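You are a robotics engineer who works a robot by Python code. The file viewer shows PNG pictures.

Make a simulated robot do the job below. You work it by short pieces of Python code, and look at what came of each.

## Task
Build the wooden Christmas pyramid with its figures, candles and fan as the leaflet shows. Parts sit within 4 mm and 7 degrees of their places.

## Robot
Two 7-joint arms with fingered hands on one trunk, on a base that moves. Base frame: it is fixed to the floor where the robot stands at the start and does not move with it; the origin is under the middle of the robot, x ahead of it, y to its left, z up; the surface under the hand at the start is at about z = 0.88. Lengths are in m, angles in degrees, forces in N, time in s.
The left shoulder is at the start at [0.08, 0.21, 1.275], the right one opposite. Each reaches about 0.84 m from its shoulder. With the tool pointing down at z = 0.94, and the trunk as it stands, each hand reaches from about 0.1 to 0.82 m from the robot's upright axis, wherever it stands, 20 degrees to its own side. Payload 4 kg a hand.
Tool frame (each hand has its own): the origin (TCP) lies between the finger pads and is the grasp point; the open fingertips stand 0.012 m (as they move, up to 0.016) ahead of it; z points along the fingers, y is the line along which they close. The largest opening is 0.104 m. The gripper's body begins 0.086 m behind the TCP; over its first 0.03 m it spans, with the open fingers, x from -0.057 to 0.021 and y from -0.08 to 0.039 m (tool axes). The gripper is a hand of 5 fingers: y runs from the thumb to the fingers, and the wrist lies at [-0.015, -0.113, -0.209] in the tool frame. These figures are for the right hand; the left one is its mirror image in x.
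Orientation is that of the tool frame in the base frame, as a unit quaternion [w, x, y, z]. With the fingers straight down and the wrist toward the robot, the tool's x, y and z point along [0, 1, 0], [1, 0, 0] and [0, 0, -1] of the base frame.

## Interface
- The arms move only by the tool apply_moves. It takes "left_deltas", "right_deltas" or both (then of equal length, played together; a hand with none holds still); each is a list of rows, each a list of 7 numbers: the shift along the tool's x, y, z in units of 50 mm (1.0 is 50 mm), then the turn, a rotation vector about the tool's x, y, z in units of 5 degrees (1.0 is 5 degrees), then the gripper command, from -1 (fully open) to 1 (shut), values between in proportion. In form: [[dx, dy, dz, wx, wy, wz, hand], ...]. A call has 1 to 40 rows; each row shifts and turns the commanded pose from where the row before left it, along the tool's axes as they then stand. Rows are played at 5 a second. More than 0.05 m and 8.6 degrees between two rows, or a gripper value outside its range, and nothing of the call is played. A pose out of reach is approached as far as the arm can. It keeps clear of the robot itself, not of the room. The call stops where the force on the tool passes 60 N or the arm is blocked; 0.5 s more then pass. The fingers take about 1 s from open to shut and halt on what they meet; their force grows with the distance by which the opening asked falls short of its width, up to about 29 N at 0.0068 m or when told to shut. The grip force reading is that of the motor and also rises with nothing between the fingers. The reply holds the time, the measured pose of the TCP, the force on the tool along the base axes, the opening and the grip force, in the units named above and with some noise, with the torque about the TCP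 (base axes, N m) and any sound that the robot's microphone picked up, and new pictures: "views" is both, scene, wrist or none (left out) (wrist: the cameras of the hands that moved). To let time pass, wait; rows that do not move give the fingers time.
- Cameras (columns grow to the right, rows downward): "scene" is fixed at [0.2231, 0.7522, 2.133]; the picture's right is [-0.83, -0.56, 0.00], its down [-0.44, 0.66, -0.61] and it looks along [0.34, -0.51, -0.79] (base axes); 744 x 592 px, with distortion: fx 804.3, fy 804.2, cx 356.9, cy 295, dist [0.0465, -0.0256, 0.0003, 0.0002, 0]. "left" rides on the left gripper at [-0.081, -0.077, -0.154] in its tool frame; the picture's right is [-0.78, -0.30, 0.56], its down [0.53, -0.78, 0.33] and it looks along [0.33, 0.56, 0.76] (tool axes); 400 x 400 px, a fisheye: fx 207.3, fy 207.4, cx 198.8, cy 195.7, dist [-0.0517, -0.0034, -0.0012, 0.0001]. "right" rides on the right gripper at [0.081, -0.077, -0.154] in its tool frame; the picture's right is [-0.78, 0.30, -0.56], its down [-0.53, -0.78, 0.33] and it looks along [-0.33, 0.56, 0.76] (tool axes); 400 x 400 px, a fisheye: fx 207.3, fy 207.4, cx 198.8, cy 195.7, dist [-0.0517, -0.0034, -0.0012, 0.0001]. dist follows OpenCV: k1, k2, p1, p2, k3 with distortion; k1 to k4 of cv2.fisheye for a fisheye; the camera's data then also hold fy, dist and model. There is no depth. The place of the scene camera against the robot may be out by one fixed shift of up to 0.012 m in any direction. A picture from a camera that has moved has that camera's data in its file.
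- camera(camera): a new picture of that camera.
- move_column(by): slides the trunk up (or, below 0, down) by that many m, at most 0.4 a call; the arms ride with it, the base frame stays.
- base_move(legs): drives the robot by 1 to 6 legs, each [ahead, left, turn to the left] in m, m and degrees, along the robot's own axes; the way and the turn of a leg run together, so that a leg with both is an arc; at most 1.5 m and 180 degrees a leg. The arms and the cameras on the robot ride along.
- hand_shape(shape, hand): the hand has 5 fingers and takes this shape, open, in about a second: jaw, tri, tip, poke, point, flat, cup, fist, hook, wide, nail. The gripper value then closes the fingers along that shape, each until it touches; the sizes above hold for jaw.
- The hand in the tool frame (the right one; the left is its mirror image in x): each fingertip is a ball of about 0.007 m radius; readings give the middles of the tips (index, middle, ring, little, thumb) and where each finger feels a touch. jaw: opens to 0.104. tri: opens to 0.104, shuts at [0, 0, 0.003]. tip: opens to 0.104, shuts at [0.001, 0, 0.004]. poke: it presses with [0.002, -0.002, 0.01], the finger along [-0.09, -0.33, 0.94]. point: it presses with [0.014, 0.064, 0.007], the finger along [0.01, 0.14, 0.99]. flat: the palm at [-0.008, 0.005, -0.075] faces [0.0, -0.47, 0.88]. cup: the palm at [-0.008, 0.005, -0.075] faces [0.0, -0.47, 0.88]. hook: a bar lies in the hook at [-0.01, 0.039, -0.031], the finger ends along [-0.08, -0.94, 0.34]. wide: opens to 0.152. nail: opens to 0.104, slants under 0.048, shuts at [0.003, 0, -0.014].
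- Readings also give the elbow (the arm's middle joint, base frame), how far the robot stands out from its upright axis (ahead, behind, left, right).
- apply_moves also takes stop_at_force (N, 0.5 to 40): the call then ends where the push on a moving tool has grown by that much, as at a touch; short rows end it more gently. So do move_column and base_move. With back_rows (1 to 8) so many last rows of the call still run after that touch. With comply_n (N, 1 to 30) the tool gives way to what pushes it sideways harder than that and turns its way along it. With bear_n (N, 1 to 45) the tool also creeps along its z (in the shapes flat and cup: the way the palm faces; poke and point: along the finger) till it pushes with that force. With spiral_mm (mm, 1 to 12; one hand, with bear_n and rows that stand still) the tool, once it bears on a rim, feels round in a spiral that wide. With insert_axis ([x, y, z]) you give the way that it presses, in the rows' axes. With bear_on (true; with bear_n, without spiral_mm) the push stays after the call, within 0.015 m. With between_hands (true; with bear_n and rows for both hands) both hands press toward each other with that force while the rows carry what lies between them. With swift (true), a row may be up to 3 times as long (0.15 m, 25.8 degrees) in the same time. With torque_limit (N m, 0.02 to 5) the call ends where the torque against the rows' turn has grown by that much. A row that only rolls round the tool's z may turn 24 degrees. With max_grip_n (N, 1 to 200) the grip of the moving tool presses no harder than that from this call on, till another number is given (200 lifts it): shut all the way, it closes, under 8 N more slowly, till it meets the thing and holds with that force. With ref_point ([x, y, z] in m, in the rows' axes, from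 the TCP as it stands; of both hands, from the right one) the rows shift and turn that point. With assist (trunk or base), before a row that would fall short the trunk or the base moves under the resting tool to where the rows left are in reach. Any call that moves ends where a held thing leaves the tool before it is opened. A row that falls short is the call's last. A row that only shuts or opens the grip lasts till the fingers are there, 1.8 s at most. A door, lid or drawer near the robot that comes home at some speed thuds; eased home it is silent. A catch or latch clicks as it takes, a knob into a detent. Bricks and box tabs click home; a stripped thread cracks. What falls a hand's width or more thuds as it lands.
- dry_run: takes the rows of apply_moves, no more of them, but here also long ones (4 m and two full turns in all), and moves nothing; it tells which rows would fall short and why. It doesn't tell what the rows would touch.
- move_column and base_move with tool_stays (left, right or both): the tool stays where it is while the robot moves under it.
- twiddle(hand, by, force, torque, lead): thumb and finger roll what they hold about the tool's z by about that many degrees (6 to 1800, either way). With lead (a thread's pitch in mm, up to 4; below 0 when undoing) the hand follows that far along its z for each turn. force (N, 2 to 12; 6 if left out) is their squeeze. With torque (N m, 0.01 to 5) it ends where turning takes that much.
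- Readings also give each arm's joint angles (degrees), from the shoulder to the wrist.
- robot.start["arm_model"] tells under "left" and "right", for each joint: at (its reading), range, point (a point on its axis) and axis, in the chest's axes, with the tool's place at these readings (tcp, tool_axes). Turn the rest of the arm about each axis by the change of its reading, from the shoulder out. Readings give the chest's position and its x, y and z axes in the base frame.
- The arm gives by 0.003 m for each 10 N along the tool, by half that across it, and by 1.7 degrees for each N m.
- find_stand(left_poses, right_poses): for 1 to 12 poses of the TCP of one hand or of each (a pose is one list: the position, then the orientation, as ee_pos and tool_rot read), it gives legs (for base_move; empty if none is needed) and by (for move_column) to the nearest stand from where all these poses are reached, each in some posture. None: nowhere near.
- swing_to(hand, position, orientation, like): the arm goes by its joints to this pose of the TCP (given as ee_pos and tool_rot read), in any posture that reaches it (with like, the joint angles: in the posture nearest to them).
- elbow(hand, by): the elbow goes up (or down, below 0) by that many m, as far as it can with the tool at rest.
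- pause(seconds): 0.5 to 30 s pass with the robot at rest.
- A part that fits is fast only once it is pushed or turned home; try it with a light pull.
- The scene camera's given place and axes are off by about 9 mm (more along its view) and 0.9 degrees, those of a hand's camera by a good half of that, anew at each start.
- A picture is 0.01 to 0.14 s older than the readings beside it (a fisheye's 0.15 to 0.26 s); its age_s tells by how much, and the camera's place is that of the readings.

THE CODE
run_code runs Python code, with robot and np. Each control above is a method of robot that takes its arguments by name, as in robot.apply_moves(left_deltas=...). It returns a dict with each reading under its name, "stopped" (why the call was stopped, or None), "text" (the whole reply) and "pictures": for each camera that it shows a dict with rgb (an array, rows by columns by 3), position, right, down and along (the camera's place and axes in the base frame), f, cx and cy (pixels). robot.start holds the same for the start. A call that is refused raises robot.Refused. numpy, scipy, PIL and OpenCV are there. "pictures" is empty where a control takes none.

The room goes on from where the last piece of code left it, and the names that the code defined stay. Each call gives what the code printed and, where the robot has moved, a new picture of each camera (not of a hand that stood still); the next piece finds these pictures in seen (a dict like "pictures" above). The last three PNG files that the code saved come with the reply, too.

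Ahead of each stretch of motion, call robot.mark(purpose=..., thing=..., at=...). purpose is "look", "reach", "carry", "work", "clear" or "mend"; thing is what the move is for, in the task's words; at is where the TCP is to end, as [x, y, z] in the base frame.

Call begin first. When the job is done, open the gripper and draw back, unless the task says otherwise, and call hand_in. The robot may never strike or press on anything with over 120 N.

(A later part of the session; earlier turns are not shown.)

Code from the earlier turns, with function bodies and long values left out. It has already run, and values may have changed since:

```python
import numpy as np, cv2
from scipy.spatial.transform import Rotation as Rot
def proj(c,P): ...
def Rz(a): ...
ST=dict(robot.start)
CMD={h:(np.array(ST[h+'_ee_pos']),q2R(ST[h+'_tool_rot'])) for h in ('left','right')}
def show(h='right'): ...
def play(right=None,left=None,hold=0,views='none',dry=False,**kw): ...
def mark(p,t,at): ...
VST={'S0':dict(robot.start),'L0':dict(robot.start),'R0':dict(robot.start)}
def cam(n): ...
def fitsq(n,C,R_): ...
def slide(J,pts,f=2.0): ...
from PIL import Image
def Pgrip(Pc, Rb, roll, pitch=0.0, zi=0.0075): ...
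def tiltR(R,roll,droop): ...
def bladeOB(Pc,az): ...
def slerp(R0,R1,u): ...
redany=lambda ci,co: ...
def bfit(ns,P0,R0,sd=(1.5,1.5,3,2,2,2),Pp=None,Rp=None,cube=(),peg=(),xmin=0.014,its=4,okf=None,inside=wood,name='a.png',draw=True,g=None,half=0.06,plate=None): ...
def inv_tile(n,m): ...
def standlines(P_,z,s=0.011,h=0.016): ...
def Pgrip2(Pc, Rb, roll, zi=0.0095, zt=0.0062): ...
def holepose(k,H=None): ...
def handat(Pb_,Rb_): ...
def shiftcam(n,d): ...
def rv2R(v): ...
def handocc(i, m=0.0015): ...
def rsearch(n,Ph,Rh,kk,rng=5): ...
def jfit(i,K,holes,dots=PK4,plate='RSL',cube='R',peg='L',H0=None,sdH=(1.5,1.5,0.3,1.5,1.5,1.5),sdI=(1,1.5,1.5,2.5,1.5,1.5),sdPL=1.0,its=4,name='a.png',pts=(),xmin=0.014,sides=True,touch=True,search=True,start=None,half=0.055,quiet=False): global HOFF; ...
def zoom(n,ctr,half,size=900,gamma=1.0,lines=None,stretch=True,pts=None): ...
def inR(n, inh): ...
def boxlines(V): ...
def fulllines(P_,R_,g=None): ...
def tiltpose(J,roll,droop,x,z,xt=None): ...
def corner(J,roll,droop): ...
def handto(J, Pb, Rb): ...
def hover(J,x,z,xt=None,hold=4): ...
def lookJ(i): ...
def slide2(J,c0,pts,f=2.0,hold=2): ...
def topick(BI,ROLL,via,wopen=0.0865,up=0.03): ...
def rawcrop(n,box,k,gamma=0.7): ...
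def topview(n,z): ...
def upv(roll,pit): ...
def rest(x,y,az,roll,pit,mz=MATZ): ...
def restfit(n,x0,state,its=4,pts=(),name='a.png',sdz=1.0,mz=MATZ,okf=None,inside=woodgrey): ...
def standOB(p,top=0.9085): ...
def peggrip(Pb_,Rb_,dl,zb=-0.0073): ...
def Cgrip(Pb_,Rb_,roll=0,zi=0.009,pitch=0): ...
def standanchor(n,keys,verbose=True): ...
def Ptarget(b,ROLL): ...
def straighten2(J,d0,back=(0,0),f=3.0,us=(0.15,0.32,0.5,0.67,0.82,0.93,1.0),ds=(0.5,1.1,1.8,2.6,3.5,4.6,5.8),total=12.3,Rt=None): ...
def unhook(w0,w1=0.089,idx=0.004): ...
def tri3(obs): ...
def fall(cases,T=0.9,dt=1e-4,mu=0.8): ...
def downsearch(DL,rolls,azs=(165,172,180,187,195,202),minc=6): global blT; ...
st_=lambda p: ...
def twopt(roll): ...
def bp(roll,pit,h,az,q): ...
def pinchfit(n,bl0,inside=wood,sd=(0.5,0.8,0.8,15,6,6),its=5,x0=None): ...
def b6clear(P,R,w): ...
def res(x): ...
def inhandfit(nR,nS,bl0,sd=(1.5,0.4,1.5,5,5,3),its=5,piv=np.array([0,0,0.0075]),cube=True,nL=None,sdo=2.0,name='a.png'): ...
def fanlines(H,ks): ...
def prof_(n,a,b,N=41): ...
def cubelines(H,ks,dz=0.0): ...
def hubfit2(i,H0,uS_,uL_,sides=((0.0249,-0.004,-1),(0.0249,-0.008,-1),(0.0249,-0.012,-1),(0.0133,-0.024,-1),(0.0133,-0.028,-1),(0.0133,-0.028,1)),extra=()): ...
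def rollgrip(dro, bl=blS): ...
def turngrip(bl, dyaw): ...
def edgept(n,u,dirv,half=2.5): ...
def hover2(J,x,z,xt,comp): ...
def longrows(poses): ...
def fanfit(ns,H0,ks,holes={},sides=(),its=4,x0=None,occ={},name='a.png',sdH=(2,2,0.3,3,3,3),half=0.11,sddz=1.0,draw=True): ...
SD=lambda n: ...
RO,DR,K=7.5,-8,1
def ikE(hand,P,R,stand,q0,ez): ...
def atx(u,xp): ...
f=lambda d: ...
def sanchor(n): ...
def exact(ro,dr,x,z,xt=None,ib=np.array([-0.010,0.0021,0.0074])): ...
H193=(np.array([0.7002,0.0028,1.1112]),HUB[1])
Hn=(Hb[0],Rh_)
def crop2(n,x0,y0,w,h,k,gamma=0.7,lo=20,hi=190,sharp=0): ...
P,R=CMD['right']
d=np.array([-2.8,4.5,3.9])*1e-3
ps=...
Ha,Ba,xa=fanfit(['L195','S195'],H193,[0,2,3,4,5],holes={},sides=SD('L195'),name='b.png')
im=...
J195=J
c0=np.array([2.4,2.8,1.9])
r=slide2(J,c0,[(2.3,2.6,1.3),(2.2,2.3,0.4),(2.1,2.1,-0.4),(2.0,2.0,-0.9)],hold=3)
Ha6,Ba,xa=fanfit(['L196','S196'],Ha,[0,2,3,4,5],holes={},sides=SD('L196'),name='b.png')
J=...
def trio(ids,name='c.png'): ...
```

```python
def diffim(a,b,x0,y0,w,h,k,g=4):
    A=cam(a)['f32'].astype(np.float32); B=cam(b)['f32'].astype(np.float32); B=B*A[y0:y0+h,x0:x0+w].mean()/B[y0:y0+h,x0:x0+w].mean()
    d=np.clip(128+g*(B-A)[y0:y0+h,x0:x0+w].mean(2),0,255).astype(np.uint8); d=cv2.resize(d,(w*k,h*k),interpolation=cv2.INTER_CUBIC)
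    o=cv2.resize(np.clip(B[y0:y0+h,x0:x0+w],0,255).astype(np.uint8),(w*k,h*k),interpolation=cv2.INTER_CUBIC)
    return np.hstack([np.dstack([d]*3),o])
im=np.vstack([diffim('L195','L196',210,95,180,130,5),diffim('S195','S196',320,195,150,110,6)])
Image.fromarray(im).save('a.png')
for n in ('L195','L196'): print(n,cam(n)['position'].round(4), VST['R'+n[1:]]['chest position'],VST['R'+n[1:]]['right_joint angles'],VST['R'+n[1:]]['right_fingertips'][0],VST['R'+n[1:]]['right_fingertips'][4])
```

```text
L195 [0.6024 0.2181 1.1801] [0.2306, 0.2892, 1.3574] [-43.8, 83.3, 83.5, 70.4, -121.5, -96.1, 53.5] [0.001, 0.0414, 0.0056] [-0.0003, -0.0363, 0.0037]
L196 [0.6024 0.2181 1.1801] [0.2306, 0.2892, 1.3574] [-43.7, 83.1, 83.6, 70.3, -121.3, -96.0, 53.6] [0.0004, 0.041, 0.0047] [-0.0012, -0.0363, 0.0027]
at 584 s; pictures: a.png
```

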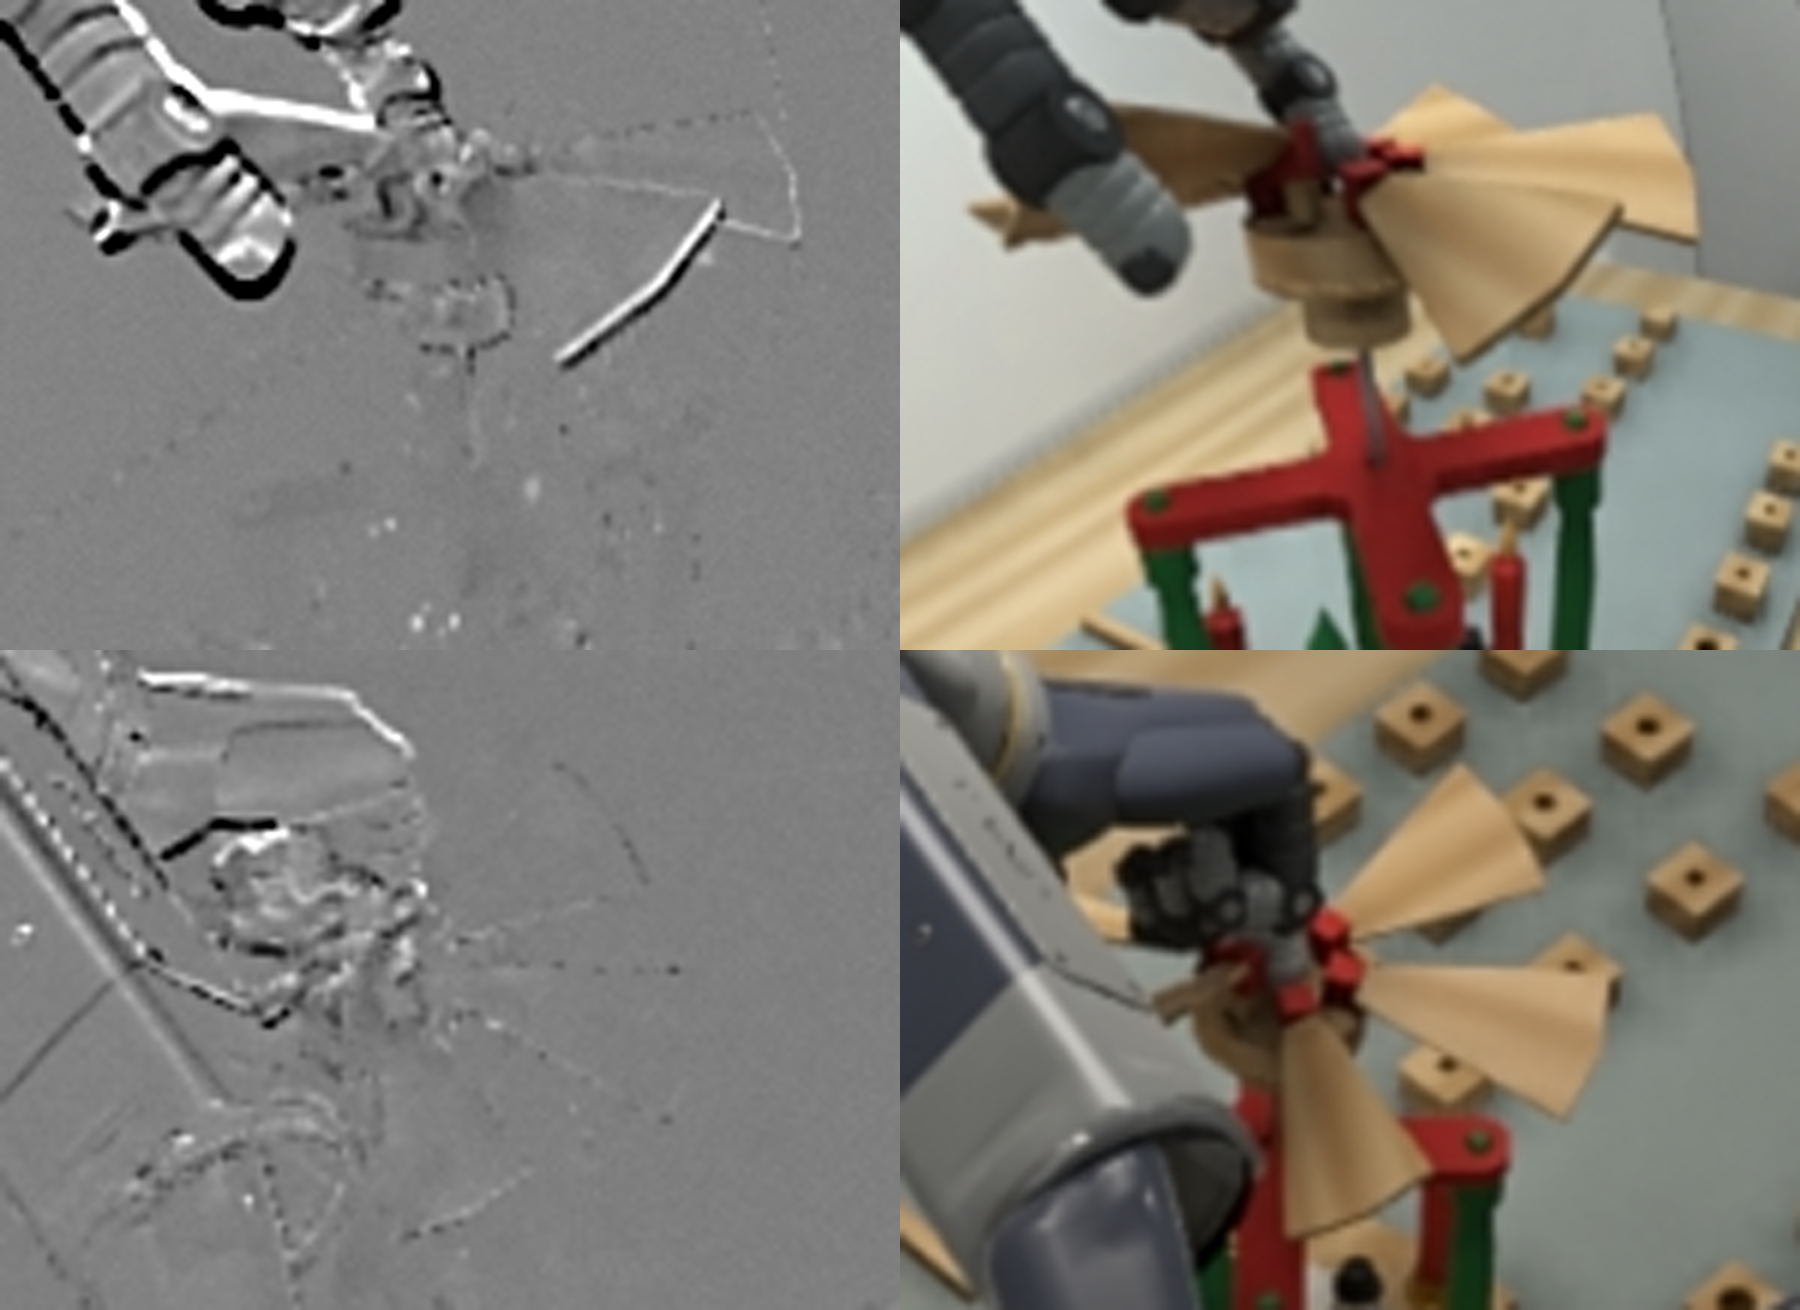

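```python
c0=np.array([1.0,2.2,0.0])
r=slide2(J195,c0,[(1.0,1.8,-0.5),(0.9,1.3,-0.9),(0.6,0.7,-1.2),(0.2,0.1,-1.5),(-0.3,-0.4,-1.9),(-0.5,-0.7,-2.4),(-0.5,-0.7,-3.0)],hold=3)
print(r['stopped'],ST['right_mean force'],ST['right_touch'])
lookJ(197)
Ha7,Ba,xa=fanfit(['L197','S197'],Ha,[0,2,3,4,5],holes={},sides=SD('L197'),name='b.png')
J=jfit(197,K,{'R':[],'S':[],'L':[]},dots=('p_nl','p_fr'),plate='R',cube='L',peg='',clean=[('R190','pc')],H0=Ha7,sdPL=0.05,touch=False,sdH=(0.3,0.3,0.15,0.7,0.7,0.4),search=False,name=None)
print(corner(J,RO,DR))
trio((194,196,197))
Image.fromarray(np.vstack([diffim('L196','L197',210,95,180,130,5),diffim('S196','S197',320,195,150,110,6)])).save('a.png')
```

```text
t 586.0 right P [0.7027 0.0478 1.1319] err mm [0. 0. 0.] rot err [0. 0. 0.] F [-0.4, 0.5, 0.6] T [0.0, 0.0, -0.03] w 0.0668 gf 8.9 stopped stopped in row 8 (right hand): the force on the tool changed by as much as was asked; the commanded pose now lies on the row's line, as far along as the tool got
stopped in row 8 (right hand): the force on the tool changed by as much as was asked; the commanded pose now lies on the row's line, as far along as the tool got [0.14, -0.03, -0.09] [[0.001, 0.0383, -0.001], None, None, None, [0.0011, -0.0368, -0.0183]]
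fine right [0.7029 0.0471 1.1329] vs cmd mm [ 0.2 -0.7  1. ] deg [-0.09 -0.09 -0.04]
hub [0.7025 0.0004 1.1116] yaw 17.0 tilt [-1.3  0.3] sd [0.2 0.4 0.3 1.3 0.7 0.9]
 k 0 dz,roll,droop,yaw [ 0.7 -3.6  3.6 -0. ] sd [0.5 1.5 0.7 1.3] az 16.8 [12, 8, 3, 2]
 k 2 dz,roll,droop,yaw [ 4.   0.7  3.4 -1.7] sd [1.1 1.2 1.4 1.1] az 135.2 [16, 1, 19, 1]
 k 3 dz,roll,droop,yaw [ 0.6 -8.9  4.3  1. ] sd [0.7 2.9 1.4 1.5] az 197.7 [13, 0, 24, 0]
 k 4 dz,roll,droop,yaw [-2.1 -1.   0.7 -5.1] sd [0.9 1.4 1.2 1.2] az 251.9 [9, 0, 14, 4]
 k 5 dz,roll,droop,yaw [4.  0.3 3.5 3. ] sd [0.8 1.2 1.9 3.7] az 320.0 [8, 2, 0, 0]
pts [('Rd', -0.3, 0.1), ('Rd', -0.1, -0.0)]
edges [('Rp', 39, 0.9), ('Lc', 9, 0.3), ('Rp', 1, 2.5), ('Rc', 11, 1.3)] rest []
hub [0.7026 0.0005 1.1116] yaw 17.0 tilt [-1.4  0.2] hand off [-1.2  1.5 -0.6  0.1 -0.1 -0. ] in hand [ 0.1 -0.6  0.9  1.6  0.2 -0.5] frame [-0.9 -1.2] peg 11.0 grow [-0.04 -0.   -0.   -0.16  0.07  0.  ]
tip-hole [ 2.84  3.77 -0.14] sd [1.38 1.23 0.59] roll,droop,yaw [ 10.6 -11.8   0.2] sd [2.2 0.5 0.4]
[ 3.2203  4.1295 -1.1028]
at 586 s; pictures: scene, right, b.png, c.png, a.png
```

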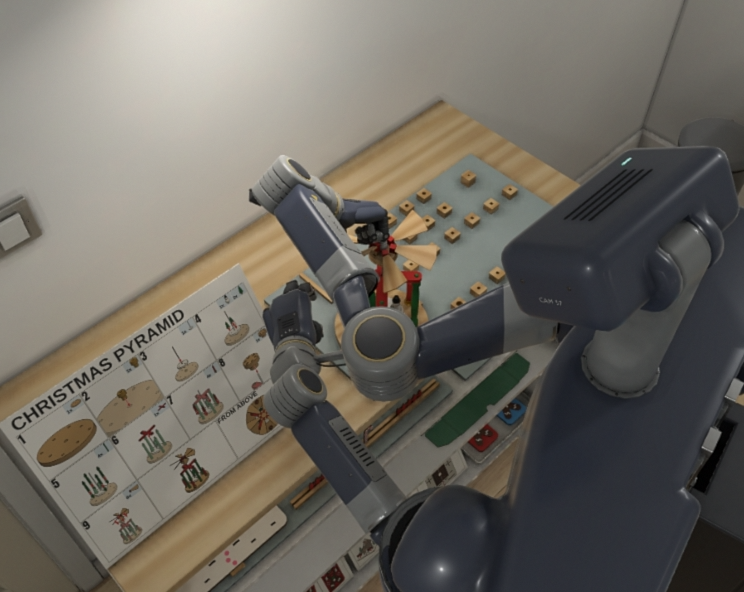

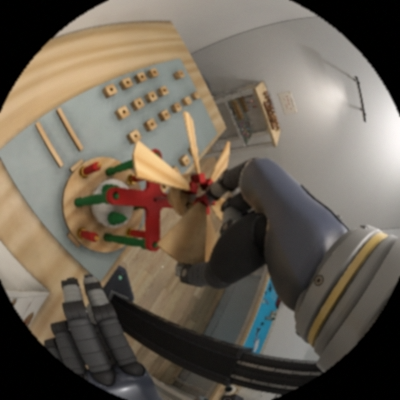

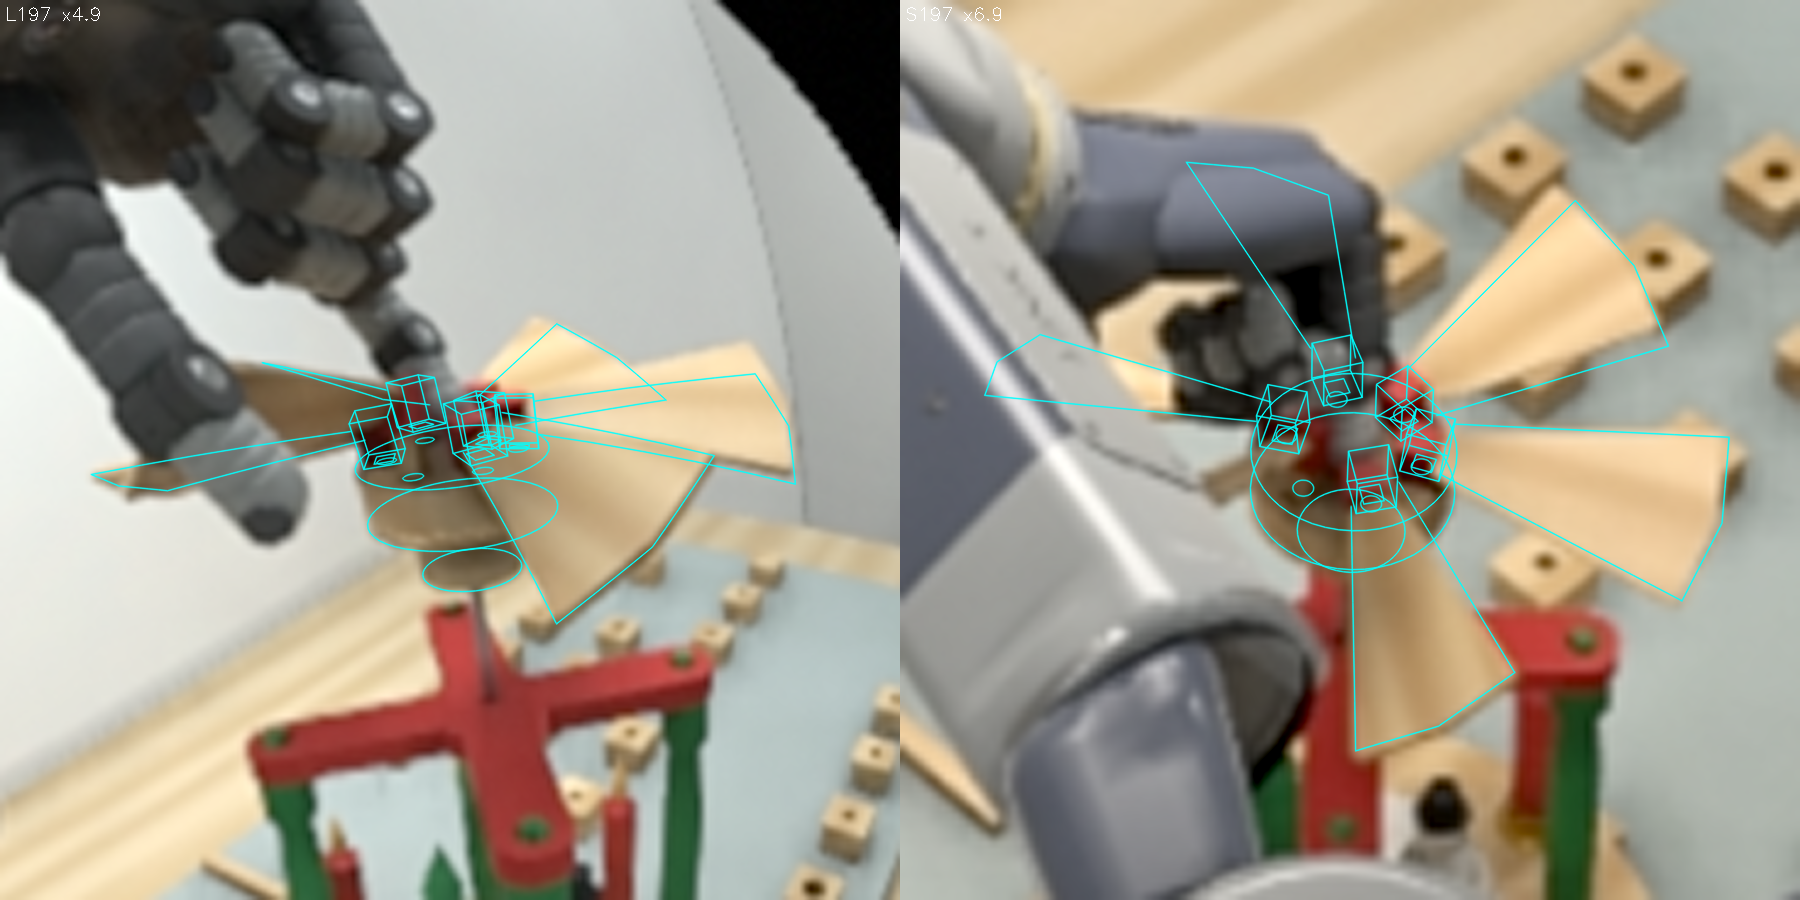

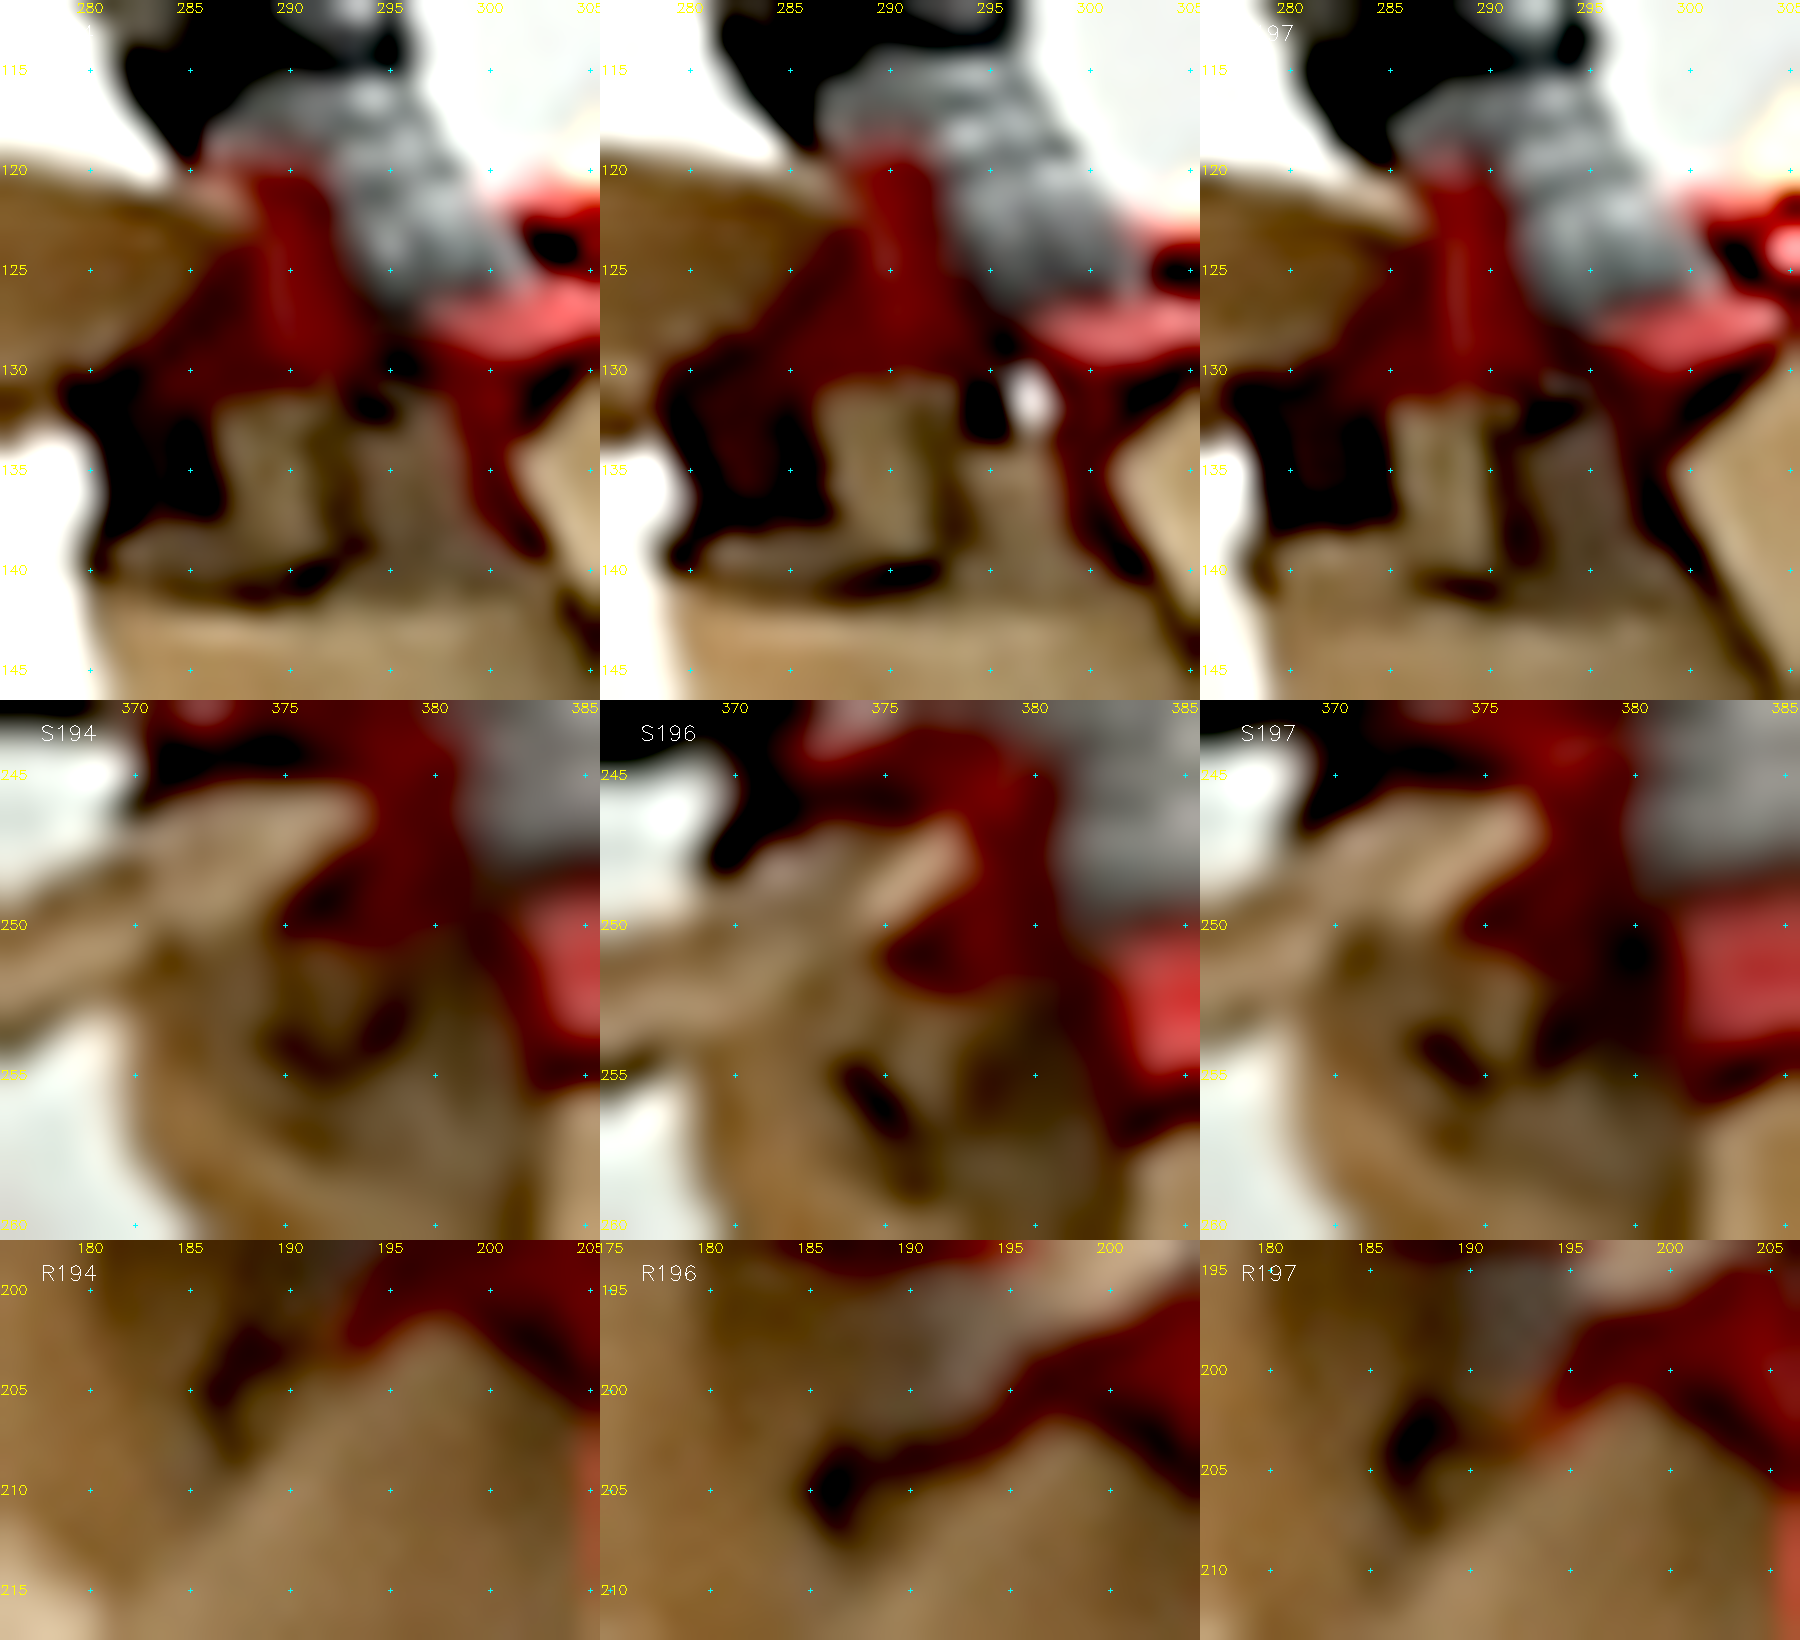

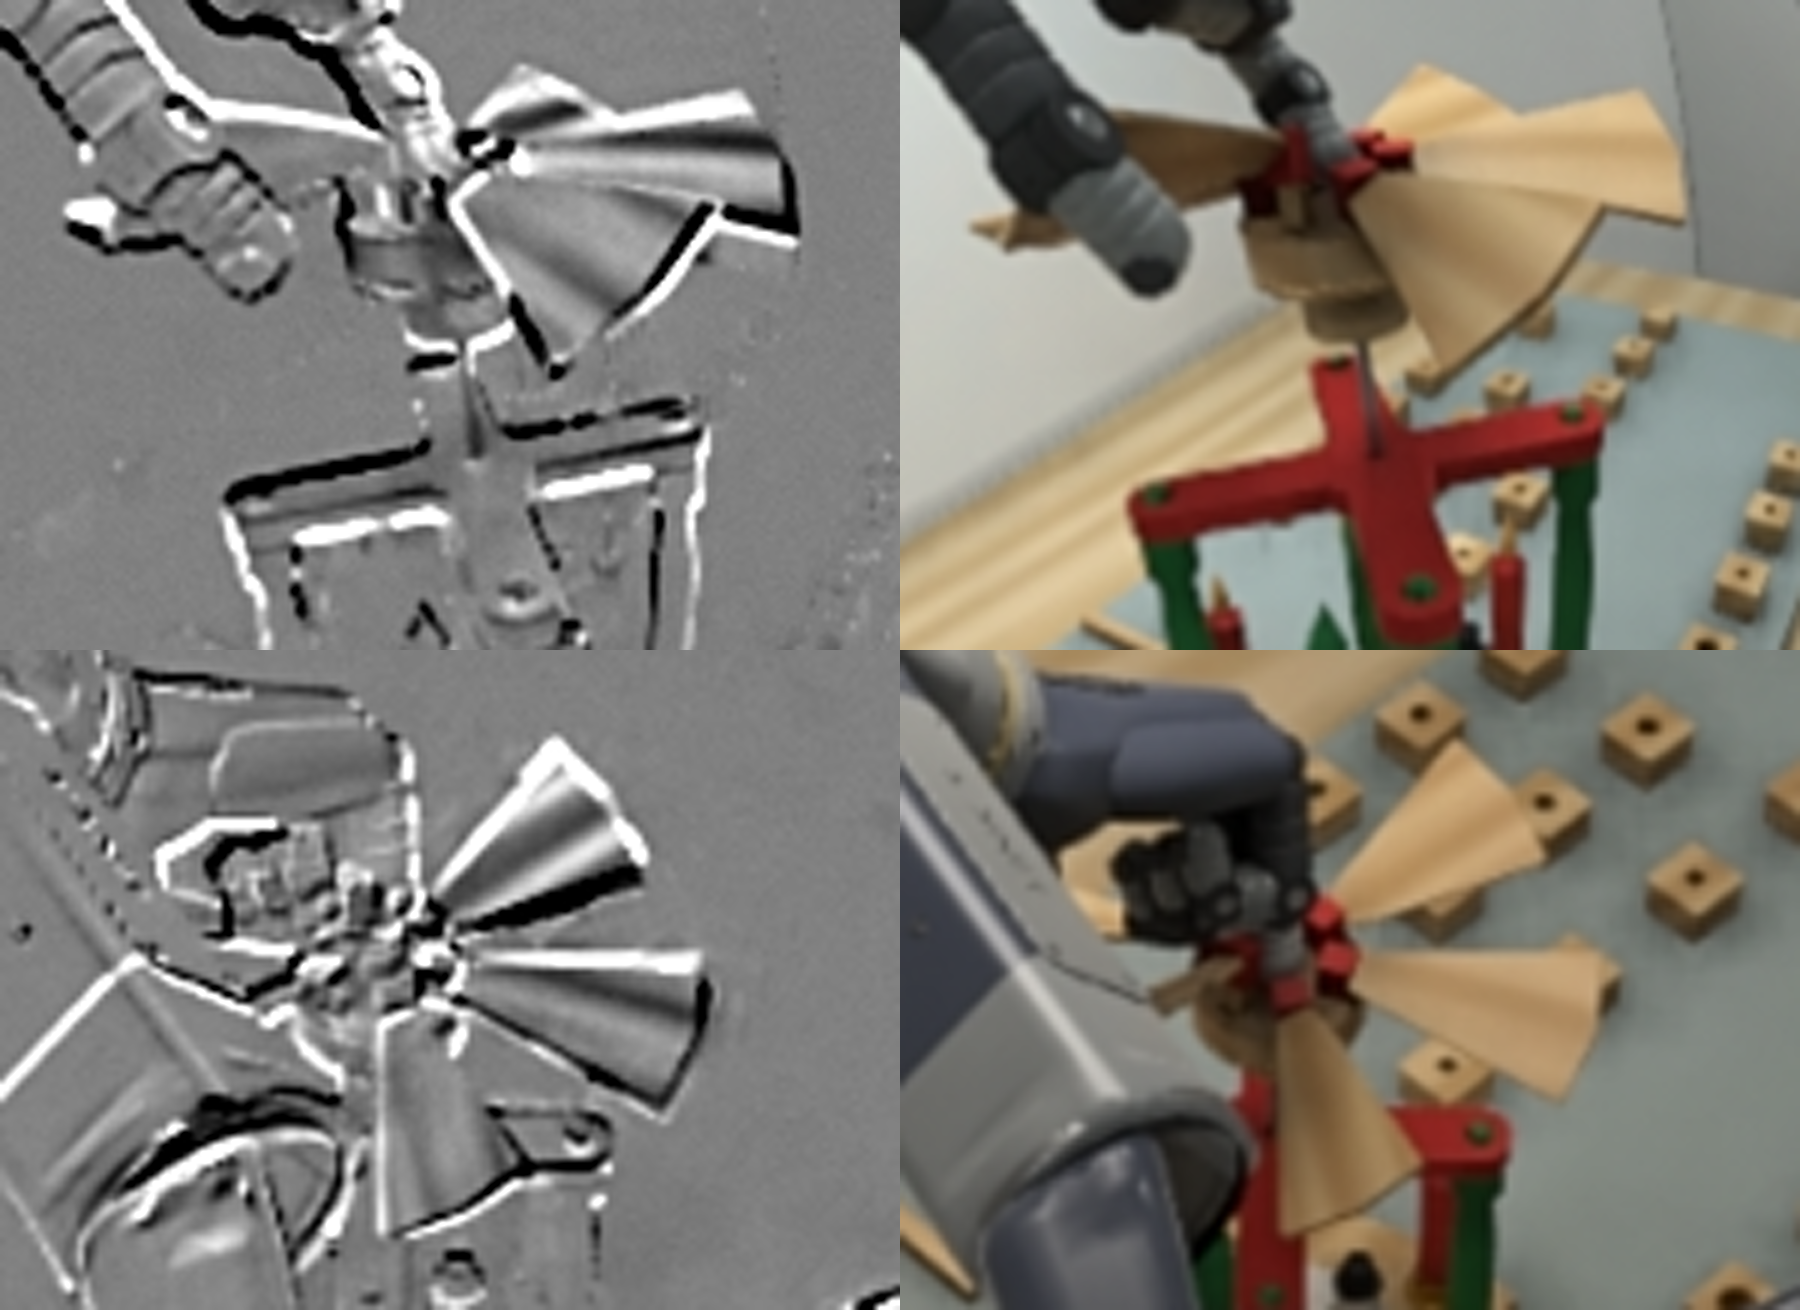

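```python
P,R=CMD['right']
ps=[(P+[0,0,z*1e-3],R,1.0) for z in (0.4,0.8,1.2,1.6)]
r=play(right=ps,hold=4); show('right'); print(ST['right_mean force'],ST['right_touch'])
lookJ(198)
trio((196,197,198))
Image.fromarray(np.vstack([diffim('L196','L198',210,95,180,130,5),diffim('S196','S198',320,195,150,110,6)])).save('a.png')
```

```text
t 587.7 right P [0.7033 0.0476 1.1352] err mm [0.4 0.5 0.7] rot err [0.09 0.09 0.04] F [0.0, -0.6, -0.2] T [0.03, -0.02, 0.0] w 0.0668 gf 9.1 stopped None
[-0.1, 0.01, -0.02] [[0.0006, 0.0383, -0.0028], None, None, None, [0.0003, -0.0367, -0.0175]]
fine right [0.7027 0.0469 1.1352] vs cmd mm [-0.2 -0.2  0.7] deg [ 0.11  0.05 -0.05]
at 588 s; pictures: scene, c.png, a.png
```

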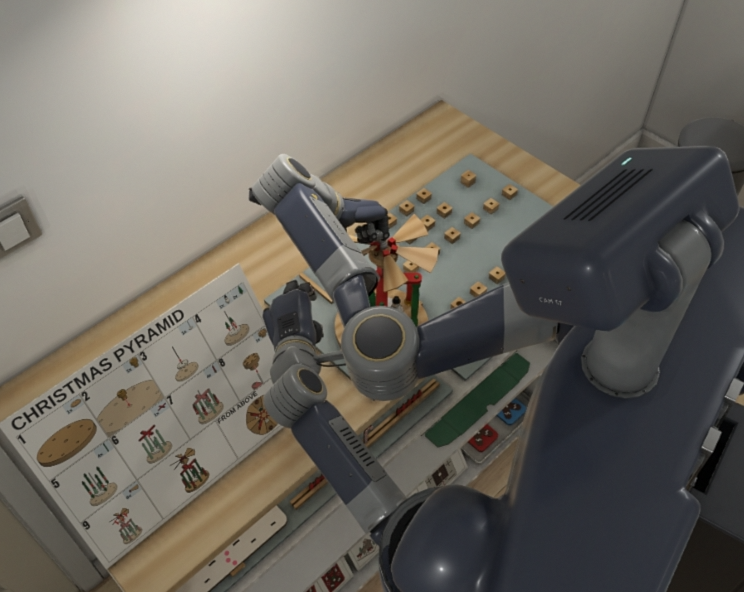

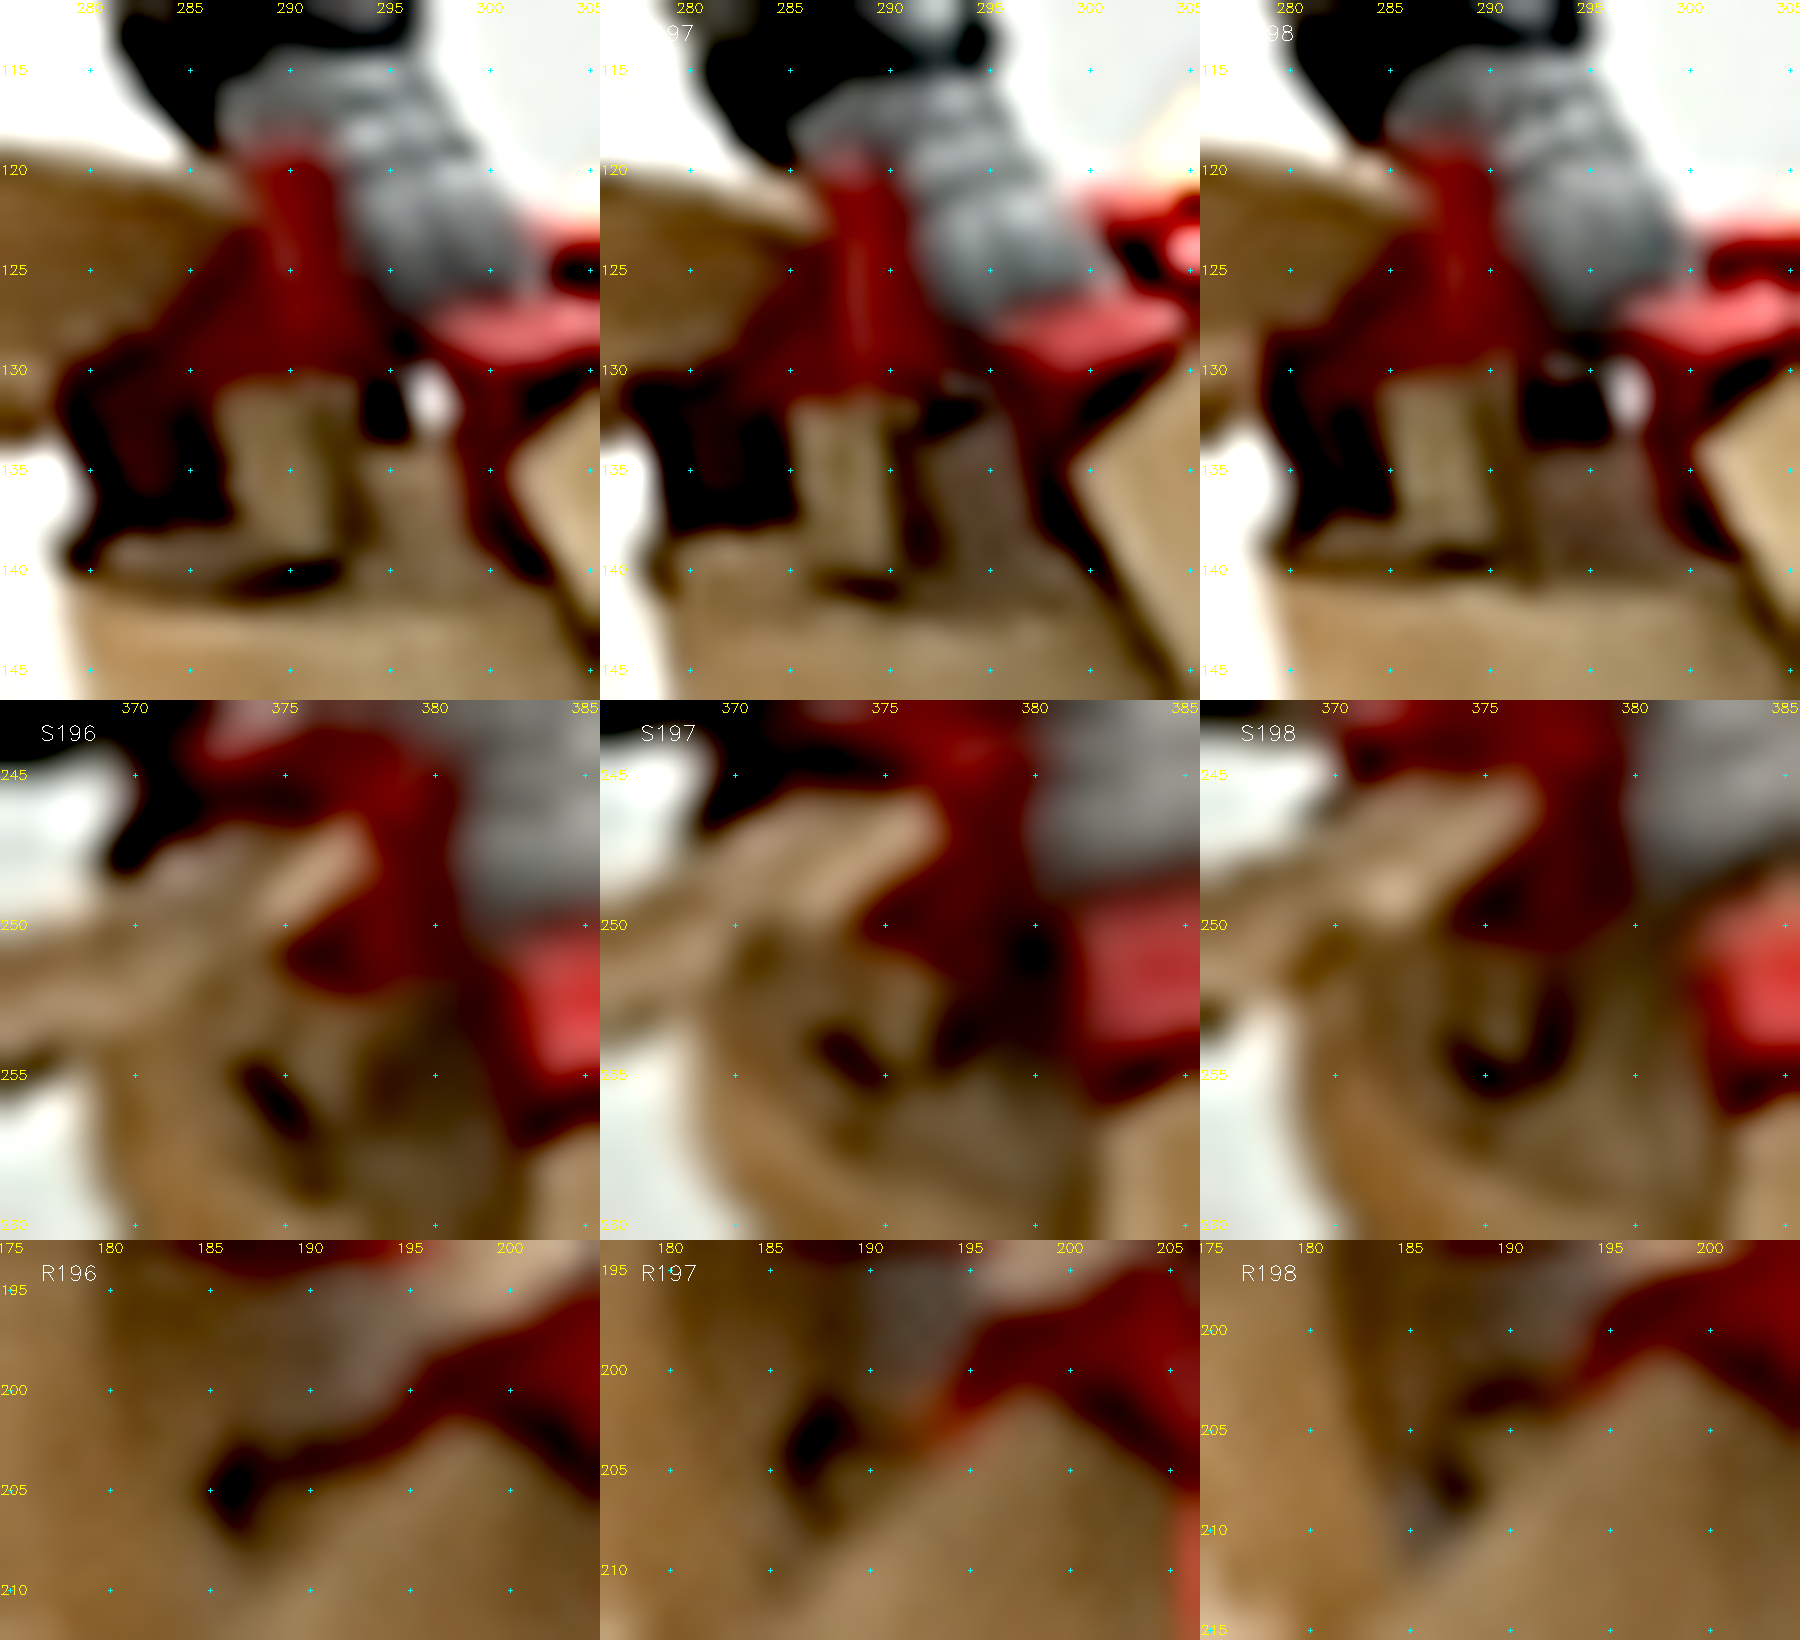

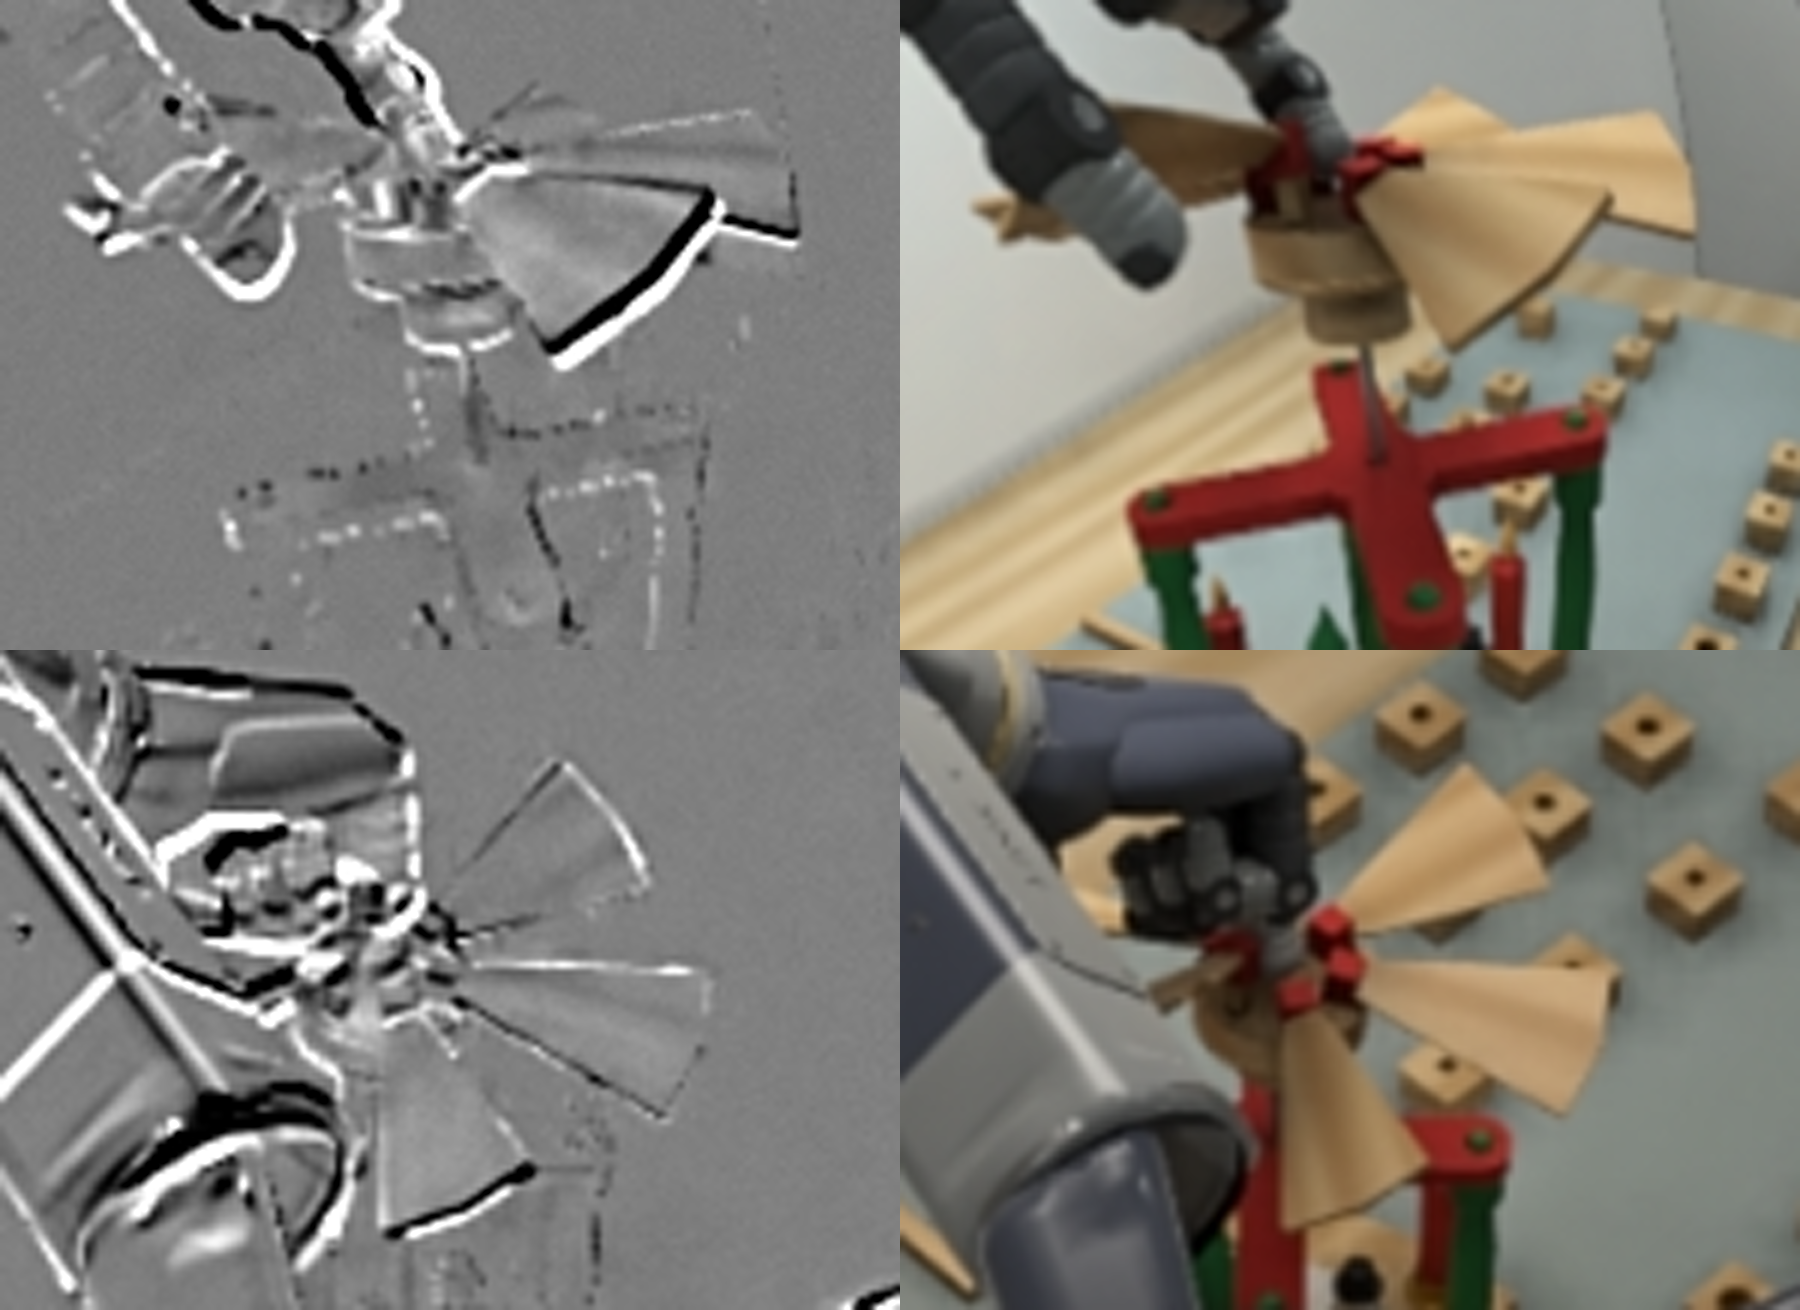

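```python
Ha8,Ba,xa=fanfit(['L198','S198','R198'],Ha,[0,2,3,4,5],holes={},sides=SD('L198'),name='b.png')
HOFF=np.array([0.5,-0.3,-0.5])*1e-3
J=jfit(198,K,{'R':[],'S':[],'L':[]},dots=('p_nl','p_fr'),plate='R',cube='L',peg='L',clean=[('R190','pc')],H0=Ha8,sdPL=0.05,touch=False,sdH=(0.3,0.3,0.15,0.7,0.7,0.4),search=False,op=(np.array([0.5,-0.3,-0.5]),1.0))
print(corner(J,RO,DR)); print('blade in world vs Rz77',np.degrees(Rot.from_matrix(Rz(77).T@J['Rb']).as_rotvec()).round(1))
```

```text
hub [0.7    0.0022 1.1117] yaw 13.4 tilt [-2.  -3.1] sd [0.1 0.2 0.4 0.7 0.6 0.6]
 k 0 dz,roll,droop,yaw [ 0.5 -0.6  2.6  2.1] sd [0.5 0.8 0.7 0.8] az 15.6 [12, 8, 7, 3, 43, 5]
 k 2 dz,roll,droop,yaw [ 2.5 -4.3  1.6  1.8] sd [0.6 1.8 0.8 0.8] az 135.1 [12, 0, 18, 1, 7, 4]
 k 3 dz,roll,droop,yaw [ 1.  -0.8  0.3  3.4] sd [0.5 0.9 0.7 0.9] az 196.7 [17, 1, 22, 1, 10, 4]
 k 4 dz,roll,droop,yaw [ 0.9 -3.6  1.   2.4] sd [0.5 0.9 0.8 0.8] az 255.9 [10, 3, 23, 5, 23, 4]
 k 5 dz,roll,droop,yaw [ 0.6 -1.7  0.2  5.7] sd [0.5 0.7 1.6 2.5] az 319.2 [4, 2, 0, 0, 29, 7]
pts [('Rd', -0.4, 1.3), ('Rd', 1.5, -1.7)]
edges [('Rp', 40, 1.0), ('Lc', 8, 0.4), ('Lg', 4, 0.5), ('Rp', 1, 1.9), ('Rc', 9, 1.0)] rest []
hub [0.6998 0.0021 1.1117] yaw 13.4 tilt [-2.9 -3.4] hand off [ 0.5  0.2 -1.3 -0.3 -0.1 -0.2] in hand [-0.6  0.1  0.1  2.8  0.1 -0.6] frame [0.  0.4] peg 11.0 grow [-0.08  0.    0.   -0.07  0.06  0.84]
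tip-hole [ 0.16  1.09 -0.58] sd [0.86 0.83 0.5 ] roll,droop,yaw [12.7 -7.4  3. ] sd [1.9 0.5 0.4]
[ 0.6208  1.3379 -1.4575]
blade in world vs Rz77 [ 10.4 -11.7   0. ]
at 588 s; pictures: b.png, a.png
```

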